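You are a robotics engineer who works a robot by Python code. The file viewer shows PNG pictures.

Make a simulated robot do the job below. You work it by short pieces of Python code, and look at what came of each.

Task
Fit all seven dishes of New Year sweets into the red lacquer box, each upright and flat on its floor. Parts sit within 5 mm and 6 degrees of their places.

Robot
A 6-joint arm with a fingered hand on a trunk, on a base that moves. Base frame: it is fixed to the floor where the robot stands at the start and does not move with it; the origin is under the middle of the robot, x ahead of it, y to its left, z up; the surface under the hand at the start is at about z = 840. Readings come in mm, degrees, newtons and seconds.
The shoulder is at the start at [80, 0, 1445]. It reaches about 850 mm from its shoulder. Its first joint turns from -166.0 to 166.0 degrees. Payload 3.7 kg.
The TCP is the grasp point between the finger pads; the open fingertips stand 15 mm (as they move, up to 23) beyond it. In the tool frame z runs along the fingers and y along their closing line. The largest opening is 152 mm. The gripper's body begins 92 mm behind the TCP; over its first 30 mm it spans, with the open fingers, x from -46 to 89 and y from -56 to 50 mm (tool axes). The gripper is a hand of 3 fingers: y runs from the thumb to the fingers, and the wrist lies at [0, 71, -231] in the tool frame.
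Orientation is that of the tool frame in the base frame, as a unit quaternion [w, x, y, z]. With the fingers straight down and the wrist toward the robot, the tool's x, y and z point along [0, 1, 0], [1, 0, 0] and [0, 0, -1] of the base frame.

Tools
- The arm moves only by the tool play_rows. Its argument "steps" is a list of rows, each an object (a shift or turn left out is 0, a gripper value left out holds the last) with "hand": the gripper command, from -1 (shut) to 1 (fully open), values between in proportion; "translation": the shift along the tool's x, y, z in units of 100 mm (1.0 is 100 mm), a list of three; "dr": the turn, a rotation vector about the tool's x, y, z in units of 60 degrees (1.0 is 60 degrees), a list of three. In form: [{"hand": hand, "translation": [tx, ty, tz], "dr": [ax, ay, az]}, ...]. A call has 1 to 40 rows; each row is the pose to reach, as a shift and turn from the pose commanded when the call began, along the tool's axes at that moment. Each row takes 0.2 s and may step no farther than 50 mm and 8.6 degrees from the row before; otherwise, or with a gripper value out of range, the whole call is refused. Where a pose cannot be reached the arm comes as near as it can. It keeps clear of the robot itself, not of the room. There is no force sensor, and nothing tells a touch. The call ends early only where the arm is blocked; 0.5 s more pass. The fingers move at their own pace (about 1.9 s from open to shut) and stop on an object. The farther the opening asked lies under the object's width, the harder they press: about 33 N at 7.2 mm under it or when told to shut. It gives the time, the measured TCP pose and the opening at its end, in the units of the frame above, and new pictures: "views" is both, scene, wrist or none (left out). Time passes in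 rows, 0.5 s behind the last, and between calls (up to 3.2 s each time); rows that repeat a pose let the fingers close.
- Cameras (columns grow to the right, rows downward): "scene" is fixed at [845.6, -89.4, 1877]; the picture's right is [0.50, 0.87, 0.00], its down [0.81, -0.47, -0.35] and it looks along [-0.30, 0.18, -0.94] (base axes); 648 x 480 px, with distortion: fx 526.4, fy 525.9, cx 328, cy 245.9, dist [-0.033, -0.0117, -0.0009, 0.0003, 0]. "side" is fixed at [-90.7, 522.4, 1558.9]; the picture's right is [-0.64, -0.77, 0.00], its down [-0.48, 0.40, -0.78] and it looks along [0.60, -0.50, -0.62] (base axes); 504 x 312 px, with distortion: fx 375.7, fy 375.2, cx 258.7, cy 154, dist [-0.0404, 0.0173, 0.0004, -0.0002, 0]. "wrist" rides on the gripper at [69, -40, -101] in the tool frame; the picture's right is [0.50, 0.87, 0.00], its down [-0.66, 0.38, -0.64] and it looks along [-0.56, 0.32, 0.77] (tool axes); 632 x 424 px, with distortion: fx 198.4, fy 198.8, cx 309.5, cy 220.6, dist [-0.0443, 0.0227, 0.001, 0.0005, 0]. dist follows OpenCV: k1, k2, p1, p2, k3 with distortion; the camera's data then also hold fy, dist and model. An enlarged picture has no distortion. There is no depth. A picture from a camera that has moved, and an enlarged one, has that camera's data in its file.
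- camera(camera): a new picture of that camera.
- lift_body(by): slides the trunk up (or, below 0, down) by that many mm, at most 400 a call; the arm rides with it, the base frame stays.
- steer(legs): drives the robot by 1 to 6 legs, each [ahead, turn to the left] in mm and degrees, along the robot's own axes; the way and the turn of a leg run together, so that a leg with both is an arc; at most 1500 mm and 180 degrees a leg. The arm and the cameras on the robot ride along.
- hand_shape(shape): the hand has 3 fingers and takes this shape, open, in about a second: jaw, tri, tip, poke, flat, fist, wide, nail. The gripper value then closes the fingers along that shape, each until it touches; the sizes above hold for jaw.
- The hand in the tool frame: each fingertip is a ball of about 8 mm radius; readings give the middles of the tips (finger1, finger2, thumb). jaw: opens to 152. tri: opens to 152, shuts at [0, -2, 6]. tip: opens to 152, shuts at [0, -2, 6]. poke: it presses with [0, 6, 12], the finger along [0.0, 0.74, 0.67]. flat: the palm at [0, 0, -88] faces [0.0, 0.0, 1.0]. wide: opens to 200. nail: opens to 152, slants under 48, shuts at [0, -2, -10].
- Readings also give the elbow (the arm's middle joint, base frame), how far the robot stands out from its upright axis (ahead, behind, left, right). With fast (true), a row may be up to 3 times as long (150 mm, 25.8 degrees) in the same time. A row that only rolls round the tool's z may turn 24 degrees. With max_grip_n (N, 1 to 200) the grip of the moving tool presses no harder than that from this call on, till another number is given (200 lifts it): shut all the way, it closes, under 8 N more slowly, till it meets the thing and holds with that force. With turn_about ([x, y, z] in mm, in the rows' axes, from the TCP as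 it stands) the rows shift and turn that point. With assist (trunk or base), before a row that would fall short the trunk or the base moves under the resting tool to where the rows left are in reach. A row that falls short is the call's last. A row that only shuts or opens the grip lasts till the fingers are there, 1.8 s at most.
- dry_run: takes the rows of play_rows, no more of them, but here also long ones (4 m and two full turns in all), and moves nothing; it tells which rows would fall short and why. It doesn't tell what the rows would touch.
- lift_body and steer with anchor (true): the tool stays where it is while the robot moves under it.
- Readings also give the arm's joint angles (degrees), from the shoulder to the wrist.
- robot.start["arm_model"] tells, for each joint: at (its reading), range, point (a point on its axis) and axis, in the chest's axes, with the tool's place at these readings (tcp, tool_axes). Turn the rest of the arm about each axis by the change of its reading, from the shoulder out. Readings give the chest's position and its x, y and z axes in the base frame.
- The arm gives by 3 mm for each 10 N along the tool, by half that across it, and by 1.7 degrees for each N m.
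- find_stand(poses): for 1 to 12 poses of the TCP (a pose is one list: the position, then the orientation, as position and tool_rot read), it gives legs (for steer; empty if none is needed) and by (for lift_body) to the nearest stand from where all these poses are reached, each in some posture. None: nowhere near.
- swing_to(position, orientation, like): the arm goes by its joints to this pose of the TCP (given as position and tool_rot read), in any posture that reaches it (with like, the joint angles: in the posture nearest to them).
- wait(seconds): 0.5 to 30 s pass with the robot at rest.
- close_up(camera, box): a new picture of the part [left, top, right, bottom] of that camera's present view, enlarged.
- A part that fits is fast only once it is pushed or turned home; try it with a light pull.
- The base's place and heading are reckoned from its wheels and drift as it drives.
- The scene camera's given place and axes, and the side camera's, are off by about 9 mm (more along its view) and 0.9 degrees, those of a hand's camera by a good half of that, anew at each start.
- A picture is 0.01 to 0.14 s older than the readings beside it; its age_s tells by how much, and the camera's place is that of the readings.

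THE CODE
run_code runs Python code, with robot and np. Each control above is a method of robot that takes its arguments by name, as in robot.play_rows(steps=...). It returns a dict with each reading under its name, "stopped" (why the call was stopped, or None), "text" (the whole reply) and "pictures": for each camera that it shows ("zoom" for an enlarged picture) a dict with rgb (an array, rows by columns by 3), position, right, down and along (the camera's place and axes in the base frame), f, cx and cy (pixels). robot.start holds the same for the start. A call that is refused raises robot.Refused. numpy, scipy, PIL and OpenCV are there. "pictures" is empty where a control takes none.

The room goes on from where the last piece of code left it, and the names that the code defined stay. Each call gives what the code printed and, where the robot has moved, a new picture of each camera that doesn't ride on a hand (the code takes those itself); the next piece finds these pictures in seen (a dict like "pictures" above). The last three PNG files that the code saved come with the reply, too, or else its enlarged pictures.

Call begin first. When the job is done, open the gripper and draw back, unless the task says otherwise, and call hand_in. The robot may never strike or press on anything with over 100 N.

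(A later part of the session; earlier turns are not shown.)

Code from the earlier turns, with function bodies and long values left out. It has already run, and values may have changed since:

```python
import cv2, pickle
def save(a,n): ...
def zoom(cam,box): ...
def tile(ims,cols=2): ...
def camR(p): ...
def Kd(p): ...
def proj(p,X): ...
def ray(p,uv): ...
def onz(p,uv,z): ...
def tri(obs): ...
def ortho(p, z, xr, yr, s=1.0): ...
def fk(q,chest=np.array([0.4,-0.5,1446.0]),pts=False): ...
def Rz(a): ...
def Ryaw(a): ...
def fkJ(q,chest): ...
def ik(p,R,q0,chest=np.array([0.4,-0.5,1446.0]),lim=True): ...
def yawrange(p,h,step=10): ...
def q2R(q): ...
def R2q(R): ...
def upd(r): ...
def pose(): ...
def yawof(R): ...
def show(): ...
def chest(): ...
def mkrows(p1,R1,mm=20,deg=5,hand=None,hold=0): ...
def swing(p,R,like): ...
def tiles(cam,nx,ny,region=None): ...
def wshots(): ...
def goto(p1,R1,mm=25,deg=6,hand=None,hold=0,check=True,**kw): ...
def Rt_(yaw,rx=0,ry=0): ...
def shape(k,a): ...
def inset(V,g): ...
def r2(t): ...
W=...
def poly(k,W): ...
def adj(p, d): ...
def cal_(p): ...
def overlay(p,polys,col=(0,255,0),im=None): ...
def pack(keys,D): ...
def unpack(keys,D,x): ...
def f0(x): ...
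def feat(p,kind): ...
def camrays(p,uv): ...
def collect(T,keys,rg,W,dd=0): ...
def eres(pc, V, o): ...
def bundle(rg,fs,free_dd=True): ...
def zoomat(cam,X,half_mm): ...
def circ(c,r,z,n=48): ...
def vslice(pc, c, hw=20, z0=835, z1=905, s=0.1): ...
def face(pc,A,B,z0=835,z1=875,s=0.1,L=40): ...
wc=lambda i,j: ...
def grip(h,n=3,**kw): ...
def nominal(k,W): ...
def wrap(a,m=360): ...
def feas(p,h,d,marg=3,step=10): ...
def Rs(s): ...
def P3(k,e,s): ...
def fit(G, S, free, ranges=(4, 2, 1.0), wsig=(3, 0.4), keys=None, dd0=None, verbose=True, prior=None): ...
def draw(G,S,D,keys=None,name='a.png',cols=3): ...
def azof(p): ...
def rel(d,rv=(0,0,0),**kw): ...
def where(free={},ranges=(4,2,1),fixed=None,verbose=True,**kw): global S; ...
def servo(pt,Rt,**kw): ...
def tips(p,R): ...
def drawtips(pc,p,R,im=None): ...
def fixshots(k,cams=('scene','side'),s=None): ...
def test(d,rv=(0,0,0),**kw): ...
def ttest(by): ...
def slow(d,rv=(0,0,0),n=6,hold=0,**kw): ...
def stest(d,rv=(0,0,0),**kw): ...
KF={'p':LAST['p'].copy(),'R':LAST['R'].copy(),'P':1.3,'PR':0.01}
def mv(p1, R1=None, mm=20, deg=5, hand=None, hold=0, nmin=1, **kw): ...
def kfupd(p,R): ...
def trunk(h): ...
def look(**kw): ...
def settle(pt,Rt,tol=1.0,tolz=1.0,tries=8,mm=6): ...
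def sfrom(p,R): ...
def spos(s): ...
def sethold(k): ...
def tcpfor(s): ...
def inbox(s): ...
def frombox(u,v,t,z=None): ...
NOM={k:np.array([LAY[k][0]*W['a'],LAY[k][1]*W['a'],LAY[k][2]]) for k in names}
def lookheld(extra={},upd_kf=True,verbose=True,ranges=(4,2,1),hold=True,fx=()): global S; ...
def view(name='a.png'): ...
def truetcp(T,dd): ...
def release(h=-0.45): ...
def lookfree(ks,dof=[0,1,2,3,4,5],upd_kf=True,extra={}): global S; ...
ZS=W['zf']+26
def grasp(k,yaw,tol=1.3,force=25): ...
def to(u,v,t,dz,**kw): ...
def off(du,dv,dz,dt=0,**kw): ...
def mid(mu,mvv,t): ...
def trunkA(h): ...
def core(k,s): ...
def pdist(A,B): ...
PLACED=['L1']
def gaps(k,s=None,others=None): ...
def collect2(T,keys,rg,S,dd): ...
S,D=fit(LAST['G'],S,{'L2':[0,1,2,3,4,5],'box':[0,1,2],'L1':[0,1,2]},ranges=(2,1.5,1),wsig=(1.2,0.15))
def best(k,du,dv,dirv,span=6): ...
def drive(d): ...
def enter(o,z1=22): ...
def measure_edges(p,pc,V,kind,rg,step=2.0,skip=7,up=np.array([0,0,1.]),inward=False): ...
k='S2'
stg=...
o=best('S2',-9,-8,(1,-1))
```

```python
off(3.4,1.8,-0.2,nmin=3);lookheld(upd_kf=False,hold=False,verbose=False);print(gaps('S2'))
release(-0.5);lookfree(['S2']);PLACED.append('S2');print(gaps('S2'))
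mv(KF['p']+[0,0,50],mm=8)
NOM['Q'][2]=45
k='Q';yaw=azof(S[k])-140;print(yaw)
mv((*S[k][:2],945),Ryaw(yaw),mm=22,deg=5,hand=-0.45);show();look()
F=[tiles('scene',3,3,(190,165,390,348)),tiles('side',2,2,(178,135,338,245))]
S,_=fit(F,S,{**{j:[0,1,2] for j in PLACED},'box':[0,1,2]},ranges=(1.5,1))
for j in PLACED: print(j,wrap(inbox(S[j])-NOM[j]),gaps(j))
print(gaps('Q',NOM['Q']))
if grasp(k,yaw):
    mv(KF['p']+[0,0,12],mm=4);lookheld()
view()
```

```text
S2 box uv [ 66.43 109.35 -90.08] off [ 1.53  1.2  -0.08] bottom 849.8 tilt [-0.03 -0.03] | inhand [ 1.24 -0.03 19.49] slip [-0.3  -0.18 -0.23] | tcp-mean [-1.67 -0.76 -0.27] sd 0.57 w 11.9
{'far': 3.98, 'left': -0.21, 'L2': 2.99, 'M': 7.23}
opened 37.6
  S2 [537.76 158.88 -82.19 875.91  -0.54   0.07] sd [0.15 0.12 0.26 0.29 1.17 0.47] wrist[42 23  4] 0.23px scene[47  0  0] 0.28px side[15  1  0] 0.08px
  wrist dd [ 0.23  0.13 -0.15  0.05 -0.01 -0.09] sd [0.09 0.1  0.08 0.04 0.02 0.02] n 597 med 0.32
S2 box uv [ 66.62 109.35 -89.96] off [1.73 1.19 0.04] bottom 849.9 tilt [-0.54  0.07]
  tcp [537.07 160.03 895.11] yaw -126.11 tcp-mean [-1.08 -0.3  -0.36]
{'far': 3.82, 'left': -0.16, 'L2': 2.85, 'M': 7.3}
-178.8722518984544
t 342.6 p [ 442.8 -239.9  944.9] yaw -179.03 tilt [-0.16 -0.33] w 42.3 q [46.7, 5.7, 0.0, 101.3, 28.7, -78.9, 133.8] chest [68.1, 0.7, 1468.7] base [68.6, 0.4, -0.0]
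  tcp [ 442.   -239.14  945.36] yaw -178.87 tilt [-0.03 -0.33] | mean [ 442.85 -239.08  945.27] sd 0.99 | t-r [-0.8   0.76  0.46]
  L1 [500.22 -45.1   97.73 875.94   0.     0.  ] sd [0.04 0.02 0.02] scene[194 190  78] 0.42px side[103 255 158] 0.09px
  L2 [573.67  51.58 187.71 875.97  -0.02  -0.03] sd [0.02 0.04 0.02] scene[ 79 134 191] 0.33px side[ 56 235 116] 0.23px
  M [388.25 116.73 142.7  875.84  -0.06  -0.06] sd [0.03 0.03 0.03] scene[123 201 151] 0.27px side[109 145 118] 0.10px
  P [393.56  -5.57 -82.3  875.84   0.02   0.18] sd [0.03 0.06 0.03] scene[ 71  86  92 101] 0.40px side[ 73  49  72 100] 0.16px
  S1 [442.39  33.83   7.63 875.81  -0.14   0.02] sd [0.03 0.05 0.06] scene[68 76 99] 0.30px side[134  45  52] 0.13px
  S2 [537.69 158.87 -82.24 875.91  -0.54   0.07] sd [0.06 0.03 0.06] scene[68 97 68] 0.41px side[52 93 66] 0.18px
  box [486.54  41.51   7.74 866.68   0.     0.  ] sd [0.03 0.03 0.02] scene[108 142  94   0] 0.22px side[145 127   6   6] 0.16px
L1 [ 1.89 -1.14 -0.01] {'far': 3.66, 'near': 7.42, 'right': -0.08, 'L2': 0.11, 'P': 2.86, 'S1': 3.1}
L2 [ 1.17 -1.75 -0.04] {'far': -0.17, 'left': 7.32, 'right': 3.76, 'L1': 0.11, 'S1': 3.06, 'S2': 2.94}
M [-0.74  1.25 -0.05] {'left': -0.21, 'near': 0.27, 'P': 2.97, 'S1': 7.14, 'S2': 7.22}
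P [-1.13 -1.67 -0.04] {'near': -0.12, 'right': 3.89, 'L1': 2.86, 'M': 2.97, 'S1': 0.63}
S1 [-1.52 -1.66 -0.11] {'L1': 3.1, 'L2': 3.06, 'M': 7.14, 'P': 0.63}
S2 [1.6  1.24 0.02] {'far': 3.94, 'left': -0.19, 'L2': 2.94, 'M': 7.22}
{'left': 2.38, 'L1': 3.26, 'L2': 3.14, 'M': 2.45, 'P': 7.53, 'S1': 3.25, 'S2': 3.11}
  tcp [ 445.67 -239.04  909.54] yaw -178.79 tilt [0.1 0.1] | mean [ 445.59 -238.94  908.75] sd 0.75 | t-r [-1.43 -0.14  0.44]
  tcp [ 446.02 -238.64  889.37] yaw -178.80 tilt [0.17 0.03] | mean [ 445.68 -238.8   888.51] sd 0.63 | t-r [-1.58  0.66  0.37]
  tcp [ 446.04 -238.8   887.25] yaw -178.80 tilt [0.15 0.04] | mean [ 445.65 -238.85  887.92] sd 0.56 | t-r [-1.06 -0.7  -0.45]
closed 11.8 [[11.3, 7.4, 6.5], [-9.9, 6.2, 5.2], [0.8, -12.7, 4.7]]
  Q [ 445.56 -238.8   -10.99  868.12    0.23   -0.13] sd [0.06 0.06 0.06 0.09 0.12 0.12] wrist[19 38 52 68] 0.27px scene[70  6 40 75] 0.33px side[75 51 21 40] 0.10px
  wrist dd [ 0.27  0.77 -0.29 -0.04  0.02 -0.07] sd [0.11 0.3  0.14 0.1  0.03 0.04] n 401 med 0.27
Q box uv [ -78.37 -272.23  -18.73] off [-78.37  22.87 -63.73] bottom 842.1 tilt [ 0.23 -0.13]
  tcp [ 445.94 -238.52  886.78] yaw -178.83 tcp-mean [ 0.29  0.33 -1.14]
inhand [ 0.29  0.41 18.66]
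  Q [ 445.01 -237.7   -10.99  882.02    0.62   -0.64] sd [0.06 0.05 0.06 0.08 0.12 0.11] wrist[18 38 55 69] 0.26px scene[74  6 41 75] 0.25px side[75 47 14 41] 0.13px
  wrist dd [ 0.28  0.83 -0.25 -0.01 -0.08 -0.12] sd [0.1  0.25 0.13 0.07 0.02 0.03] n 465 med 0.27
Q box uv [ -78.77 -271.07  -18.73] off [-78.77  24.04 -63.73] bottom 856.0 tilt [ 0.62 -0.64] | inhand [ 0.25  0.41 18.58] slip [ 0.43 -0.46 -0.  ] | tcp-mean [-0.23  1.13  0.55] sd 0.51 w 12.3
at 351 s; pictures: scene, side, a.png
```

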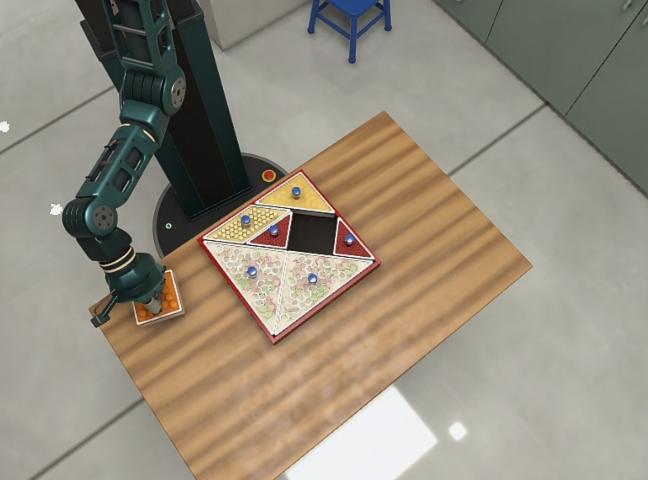

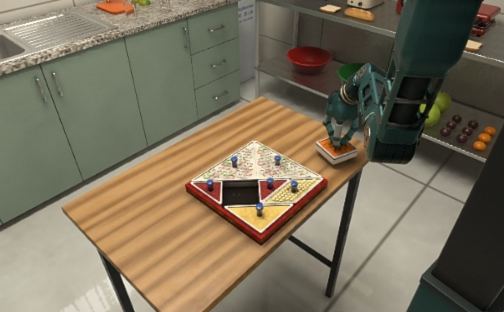

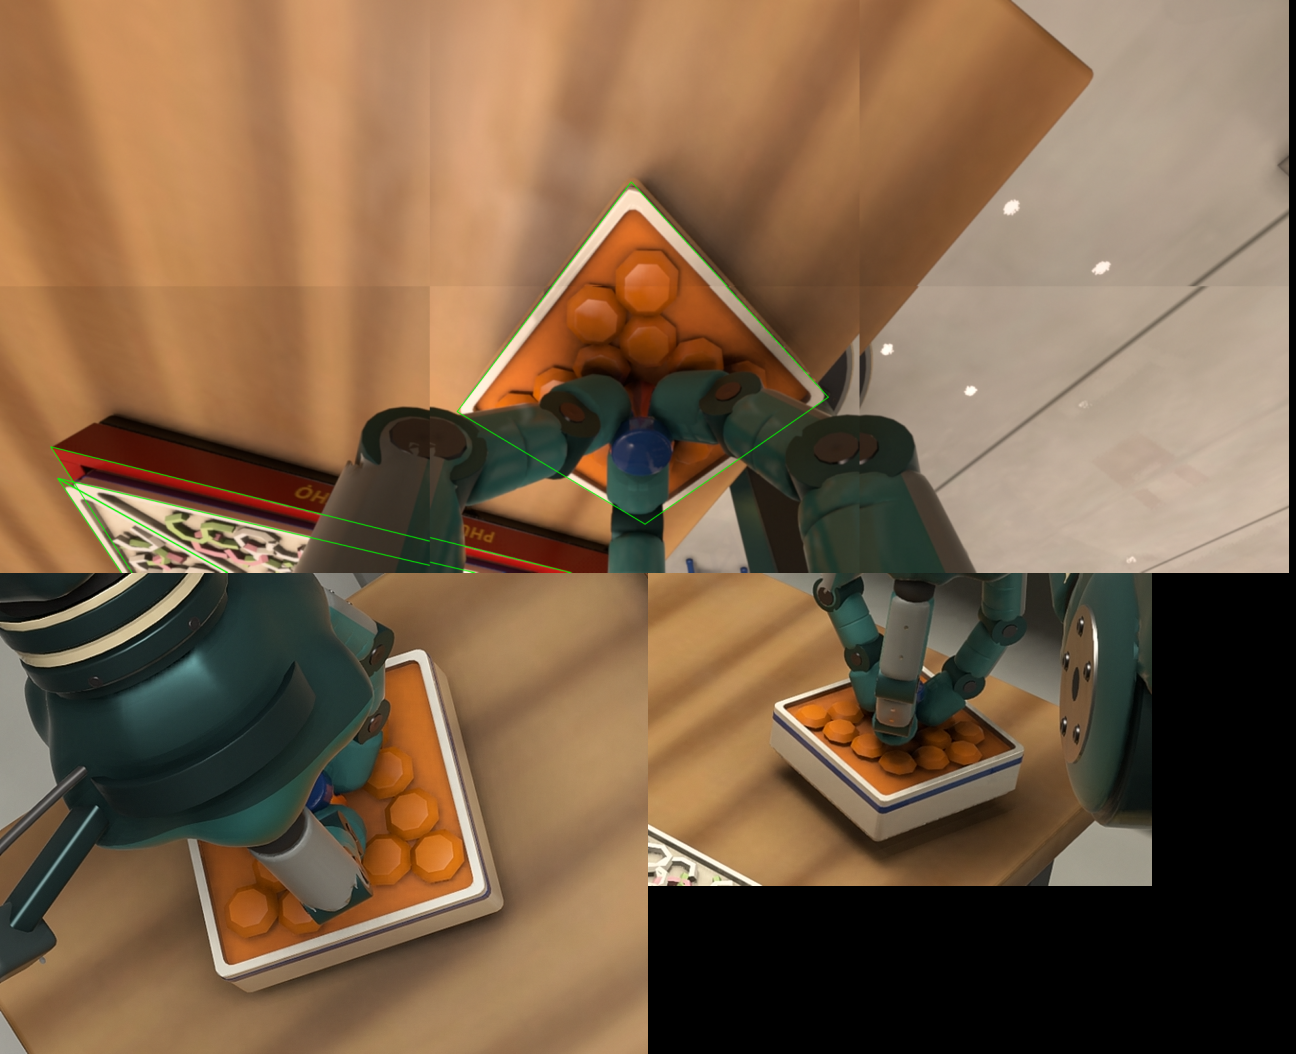

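```python
o=np.array([0.25,-0.35]);print(gaps('Q',NOM['Q']+np.r_[o,0]))
mv(KF['p']+[0,0,68],mm=12)
off(*o,72,mm=18,deg=4);show();lookheld(verbose=False)
off(*o,48,mm=8);lookheld(verbose=False);print(gaps('Q'))
off(*o,38,mm=5);lookheld(verbose=False);print(gaps('Q'))
off(*o,31,mm=4);lookheld();print(gaps('Q'));view()
```

```text
{'left': 2.73, 'L1': 2.83, 'L2': 2.72, 'M': 2.87, 'P': 7.46, 'S1': 3.18, 'S2': 3.18}
t 357.9 p [481.  105.6 967.3] yaw -115.41 tilt [ 0.05 -0.83] w 12.4 q [-8.4, 2.7, 0.0, 110.0, 31.6, -88.2, 129.7] chest [68.4, 0.8, 1468.7] base [68.6, 0.4, -0.0]
Q box uv [ 2.1 64.5 44.8] off [ 2.1  -0.39 -0.2 ] bottom 921.9 tilt [-0.32 -0.09] | inhand [ 0.27  0.35 18.6 ] slip [-0.26 -0.38 -0.02] | tcp-mean [0.47 0.05 0.  ] sd 0.99 w 12.4
Q box uv [ 2.06 64.59 44.75] off [ 2.06 -0.3  -0.25] bottom 898.2 tilt [-0.15 -0.09] | inhand [ 0.24  0.34 18.5 ] slip [ 0.1   0.05 -0.01] | tcp-mean [1.01 0.2  0.09] sd 0.75 w 12.4
{'left': 2.68, 'L1': 1.8, 'L2': 1.34, 'M': 4.0, 'P': 8.97, 'S1': 4.48, 'S2': 1.68}
Q box uv [ 0.95 64.58 45.09] off [ 0.95 -0.31  0.09] bottom 888.5 tilt [ 0.1  -0.14] | inhand [ 0.26  0.33 18.37] slip [ 0.04 -0.01  0.01] | tcp-mean [0.44 0.08 0.28] sd 0.63 w 12.4
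{'left': 2.69, 'L1': 2.3, 'L2': 2.19, 'M': 3.28, 'P': 7.91, 'S1': 3.65, 'S2': 2.62}
  Q [479.22 106.49  52.74 906.48   0.19   0.11] sd [0.05 0.04 0.07 0.11 0.15 0.17] wrist[17 15 52 48] 0.23px scene[ 0 53 43 17] 0.34px side[70 37 10 35] 0.19px
  wrist dd [-0.68  0.64  0.01  0.04  0.05  0.01] sd [0.07 0.07 0.04 0.02 0.02 0.01] n 1211 med 0.27
Q box uv [ 1.5  65.38 44.99] off [ 1.5   0.48 -0.01] bottom 880.5 tilt [0.19 0.11] | inhand [ 0.27  0.38 18.59] slip [ 0.04  0.24 -0.07] | tcp-mean [ 0.83  0.77 -0.19] sd 0.55 w 12.4
{'left': 1.9, 'L1': 2.55, 'L2': 2.43, 'M': 3.17, 'P': 8.93, 'S1': 4.66, 'S2': 1.7}
at 362 s; pictures: scene, side, a.png
```

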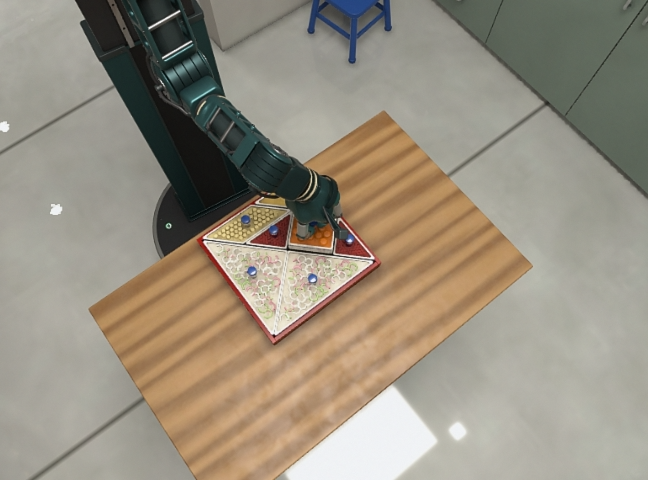

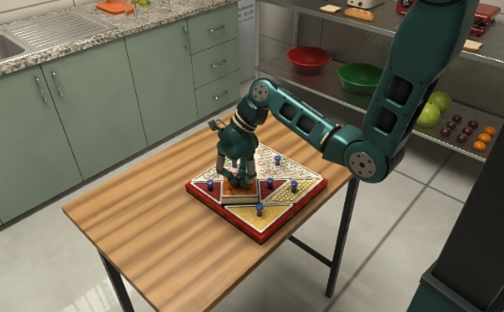

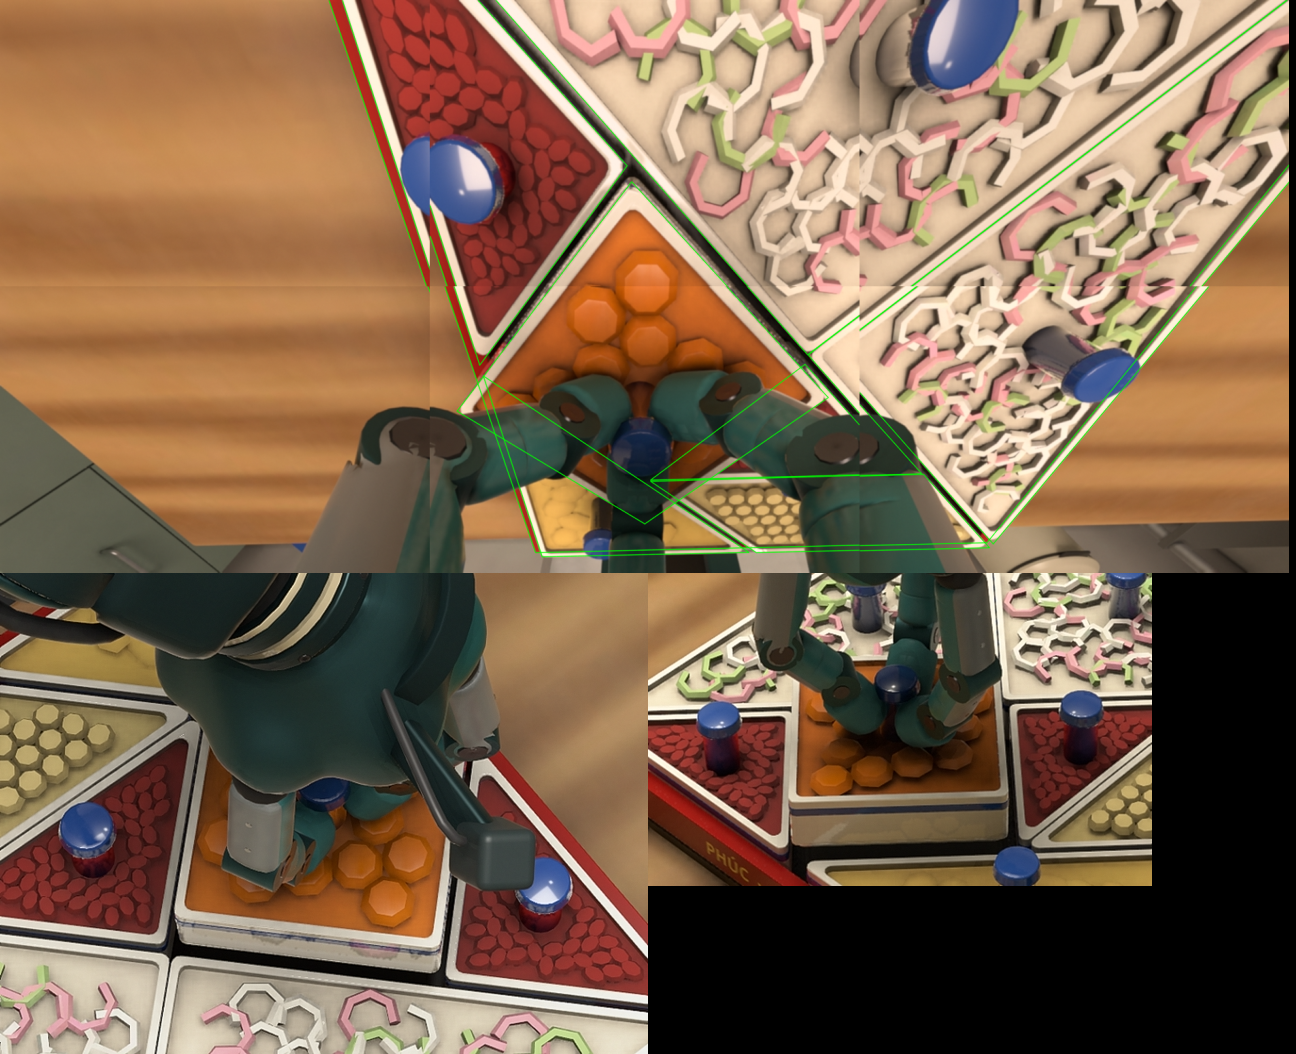

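```python
o=np.array([0.1,-0.6])
if enter(o) and enter(o,12):
    off(0,-0.3,2.5,mm=3);off(0,-0.3,-1.5,nmin=3);lookheld(upd_kf=False,hold=False);print(gaps('Q'))
view()
```

```text
Q box uv [ 0.56 64.19 45.02] off [ 0.56 -0.7   0.02] bottom 872.0 tilt [ 0.05 -0.06] | inhand [ 0.25  0.4  18.59] slip [-0.1  -0.19 -0.  ] | tcp-mean [ 0.54 -0.08  0.09] sd 0.56 w 12.4
{'left': 3.09, 'L1': 2.35, 'L2': 2.24, 'M': 3.33, 'P': 7.41, 'S1': 3.14, 'S2': 3.22}
entered
Q box uv [ 0.35 63.82 45.06] off [ 0.35 -1.08  0.06] bottom 861.6 tilt [ 0.02 -0.35] | inhand [ 0.28  0.31 18.6 ] slip [-0.11 -0.43  0.04] | tcp-mean [ 0.3  -0.54 -0.29] sd 0.57 w 12.3
{'left': 3.46, 'L1': 2.21, 'L2': 2.09, 'M': 3.42, 'P': 6.97, 'S1': 2.7, 'S2': 3.6}
entered
  Q [477.88 105.17  52.75 875.74  -0.16  -0.03] sd [0.04 0.04 0.06 0.08 0.15 0.14] wrist[10  7 66 69] 0.31px scene[ 0 53 75 25] 0.34px side[75 36 19 65] 0.14px
  wrist dd [-1.17  0.41  0.77  0.09 -0.    0.01] sd [0.06 0.06 0.04 0.02 0.02 0.01] n 933 med 0.26
Q box uv [-0.01 64.26 45.01] off [-0.01 -0.64  0.01] bottom 849.7 tilt [-0.16 -0.03] | inhand [ 0.2   0.38 18.38] slip [-0.31 -0.05  0.01] | tcp-mean [ 0.1  -0.42  1.09] sd 0.58 w 12.1
{'left': 3.02, 'L1': 2.8, 'L2': 2.69, 'M': 2.89, 'P': 7.06, 'S1': 2.79, 'S2': 3.57}
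at 367 s; pictures: scene, side, a.png
```

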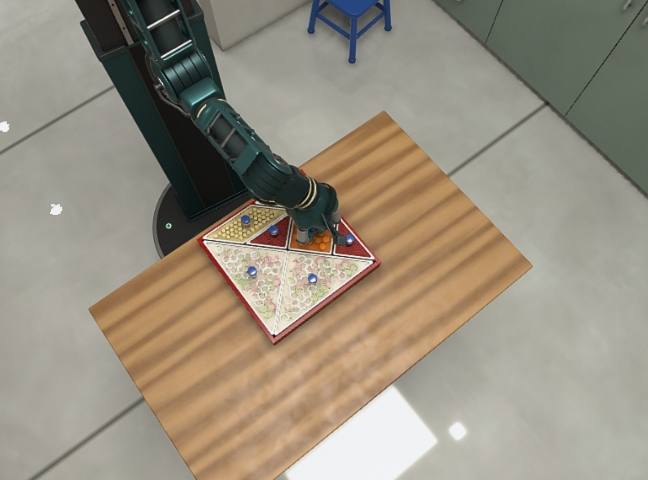

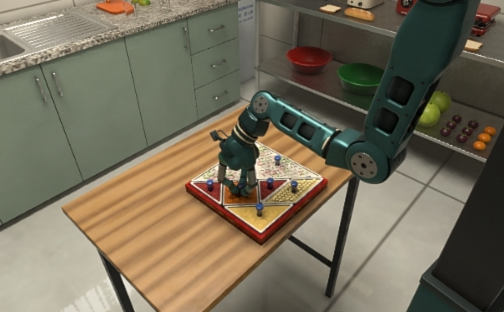

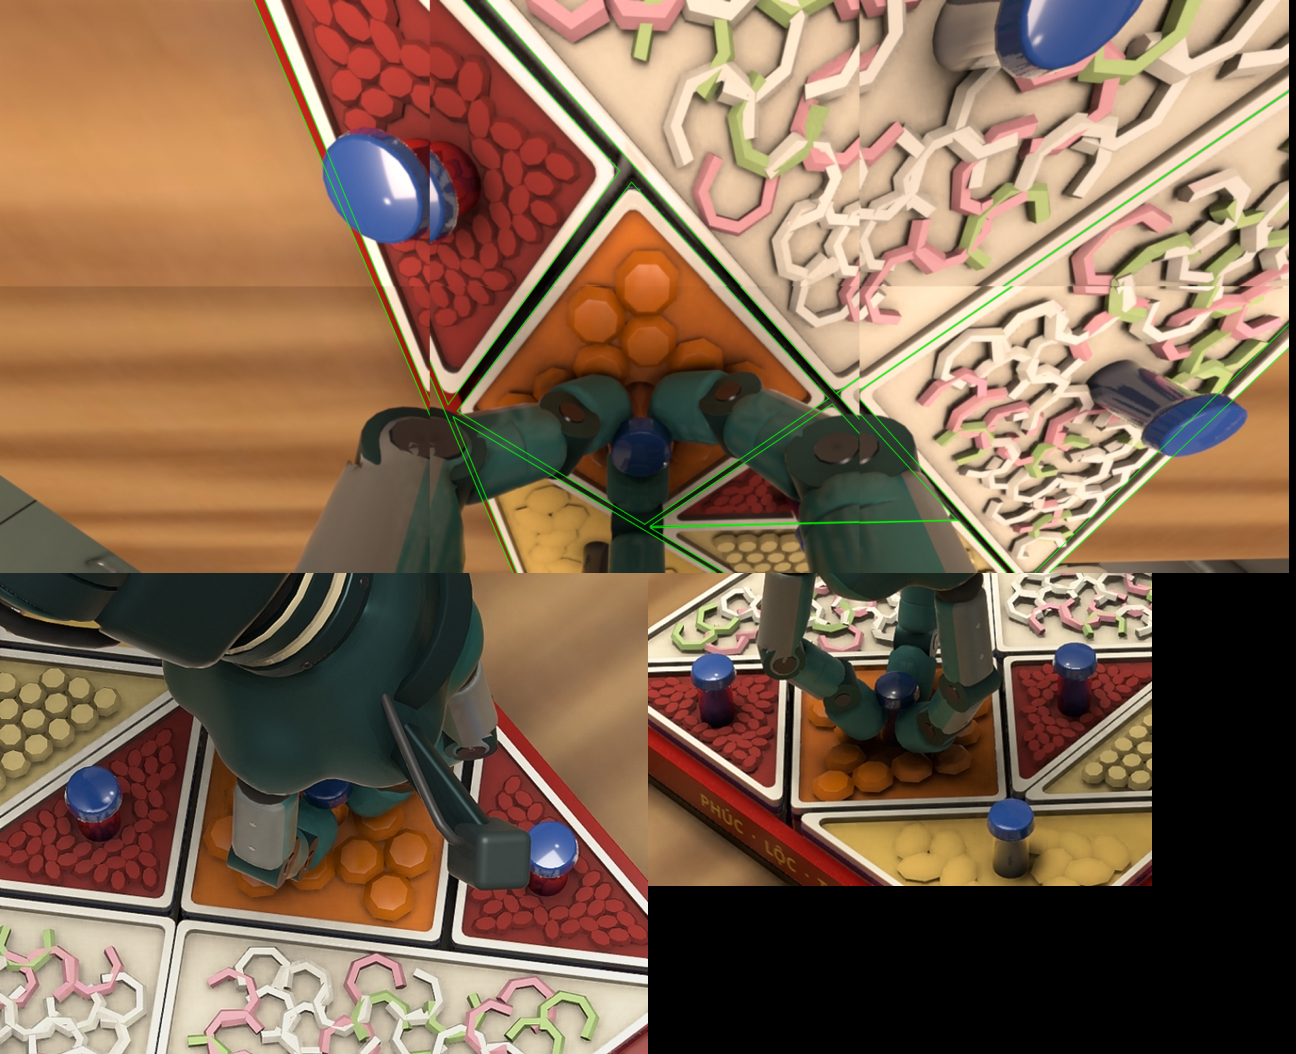

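```python
release(-0.5);PLACED.append('Q')
mv(KF['p']+[0,0,60],mm=8)
mv((470,-250,1060),Ryaw(-170),mm=22,deg=5,hand=1);upd(robot.wait(seconds=3));show()
F=[tiles('scene',3,3,(190,165,390,348)),tiles('side',2,2,(178,135,338,245))]
S,_=fit(F,S,{**{j:[0,1,2,3,4,5] for j in PLACED},'box':[0,1,2]},ranges=(1.5,1))
for j in PLACED:
    d=wrap(inbox(S[j])-NOM[j]);print(j,'off %.1f mm, %.2f deg, bottom %+.2f, tilt %.2f'%(np.hypot(*d[:2]),d[2],S[j][3]-ZS,np.hypot(*S[j][4:])))
print('box moved',S['box'][:3]-W['box'])
save(tile([zoom('scene',[180,160,400,350])['rgb'],cv2.resize(zoom('side',[175,135,340,245])['rgb'],None,fx=1.5,fy=1.5)],2),'a.png')
```

```text
opened 38.3
t 378.2 p [ 471.8 -249.6 1057.2] yaw -169.70 tilt [0.13 0.34] w 151.0 q [46.2, 18.1, 0.0, 109.7, 33.3, -101.0, 138.1] chest [68.0, 0.8, 1468.9] base [68.6, 0.4, -0.0]
  L1 [500.19 -45.1   97.74 875.87  -0.08  -0.04] sd [0.04 0.02 0.02 0.06 0.08 0.04] scene[194 182  78] 0.46px side[102 255 156] 0.09px
  L2 [573.67  51.59 187.71 875.86  -0.06  -0.02] sd [0.02 0.04 0.02 0.05 0.05 0.07] scene[ 79 136 191] 0.28px side[ 63 236 116] 0.09px
  M [388.22 116.73 142.71 875.8   -0.04  -0.06] sd [0.03 0.03 0.03 0.04 0.06 0.07] scene[123 201 151] 0.30px side[109 146 118] 0.13px
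  P [393.56  -5.57 -82.3  875.76   0.04   0.28] sd [0.03 0.06 0.03 0.05 0.05 0.13] scene[ 72  78  92 101] 0.42px side[ 73  49  72 100] 0.24px
  S1 [442.38  33.82   7.6  875.77  -0.04   0.08] sd [0.04 0.05 0.06 0.09 0.16 0.23] scene[68 75 99] 0.33px side[134  45  52] 0.11px
  S2 [537.67 158.87 -82.25 875.84   0.1    0.07] sd [0.06 0.03 0.06 0.08 0.23 0.13] scene[71 97 68] 0.42px side[52 92 66] 0.08px
  Q [477.86 105.17  52.75 875.81   0.01   0.04] sd [0.03 0.03 0.06 0.06 0.12 0.1 ] scene[105  72  99  72] 0.37px side[ 79 142  75  71] 0.12px
  box [486.54  41.5    7.74 866.68   0.     0.  ] sd [0.03 0.03 0.02] scene[103 142  94   0] 0.21px side[142 127   6   6] 0.17px
L1 off 2.2 mm, 0.00 deg, bottom -0.08, tilt 0.09
L2 off 2.1 mm, -0.03 deg, bottom -0.09, tilt 0.06
M off 1.5 mm, -0.03 deg, bottom -0.15, tilt 0.07
P off 2.0 mm, -0.04 deg, bottom -0.19, tilt 0.29
S1 off 2.3 mm, -0.14 deg, bottom -0.18, tilt 0.09
S2 off 2.0 mm, 0.01 deg, bottom -0.11, tilt 0.13
Q off 0.6 mm, 0.01 deg, bottom -0.14, tilt 0.04
box moved [ 0. -0. -0.]
at 378 s; pictures: scene, side, a.png
```

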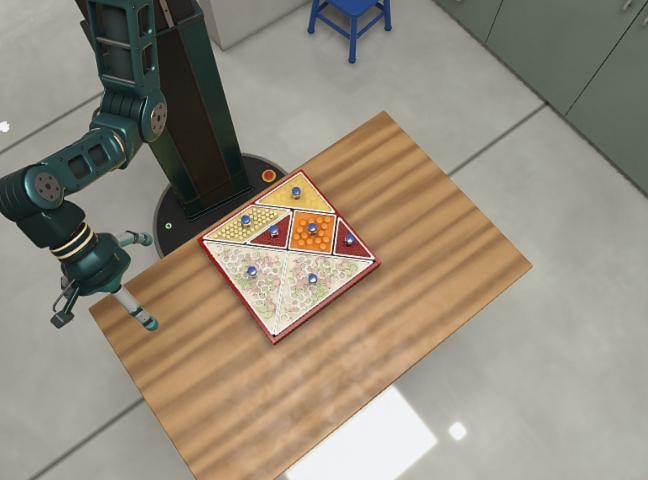

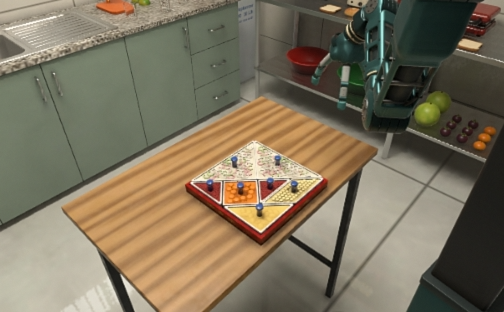

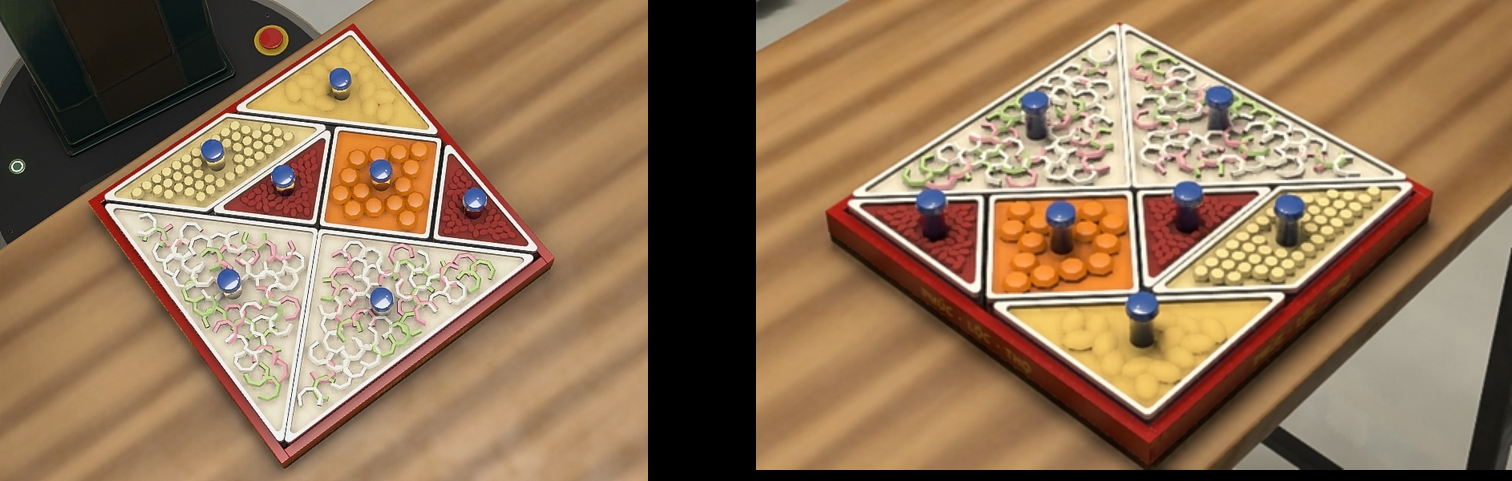

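Request:
hand_in()

```text
Handed in.
```

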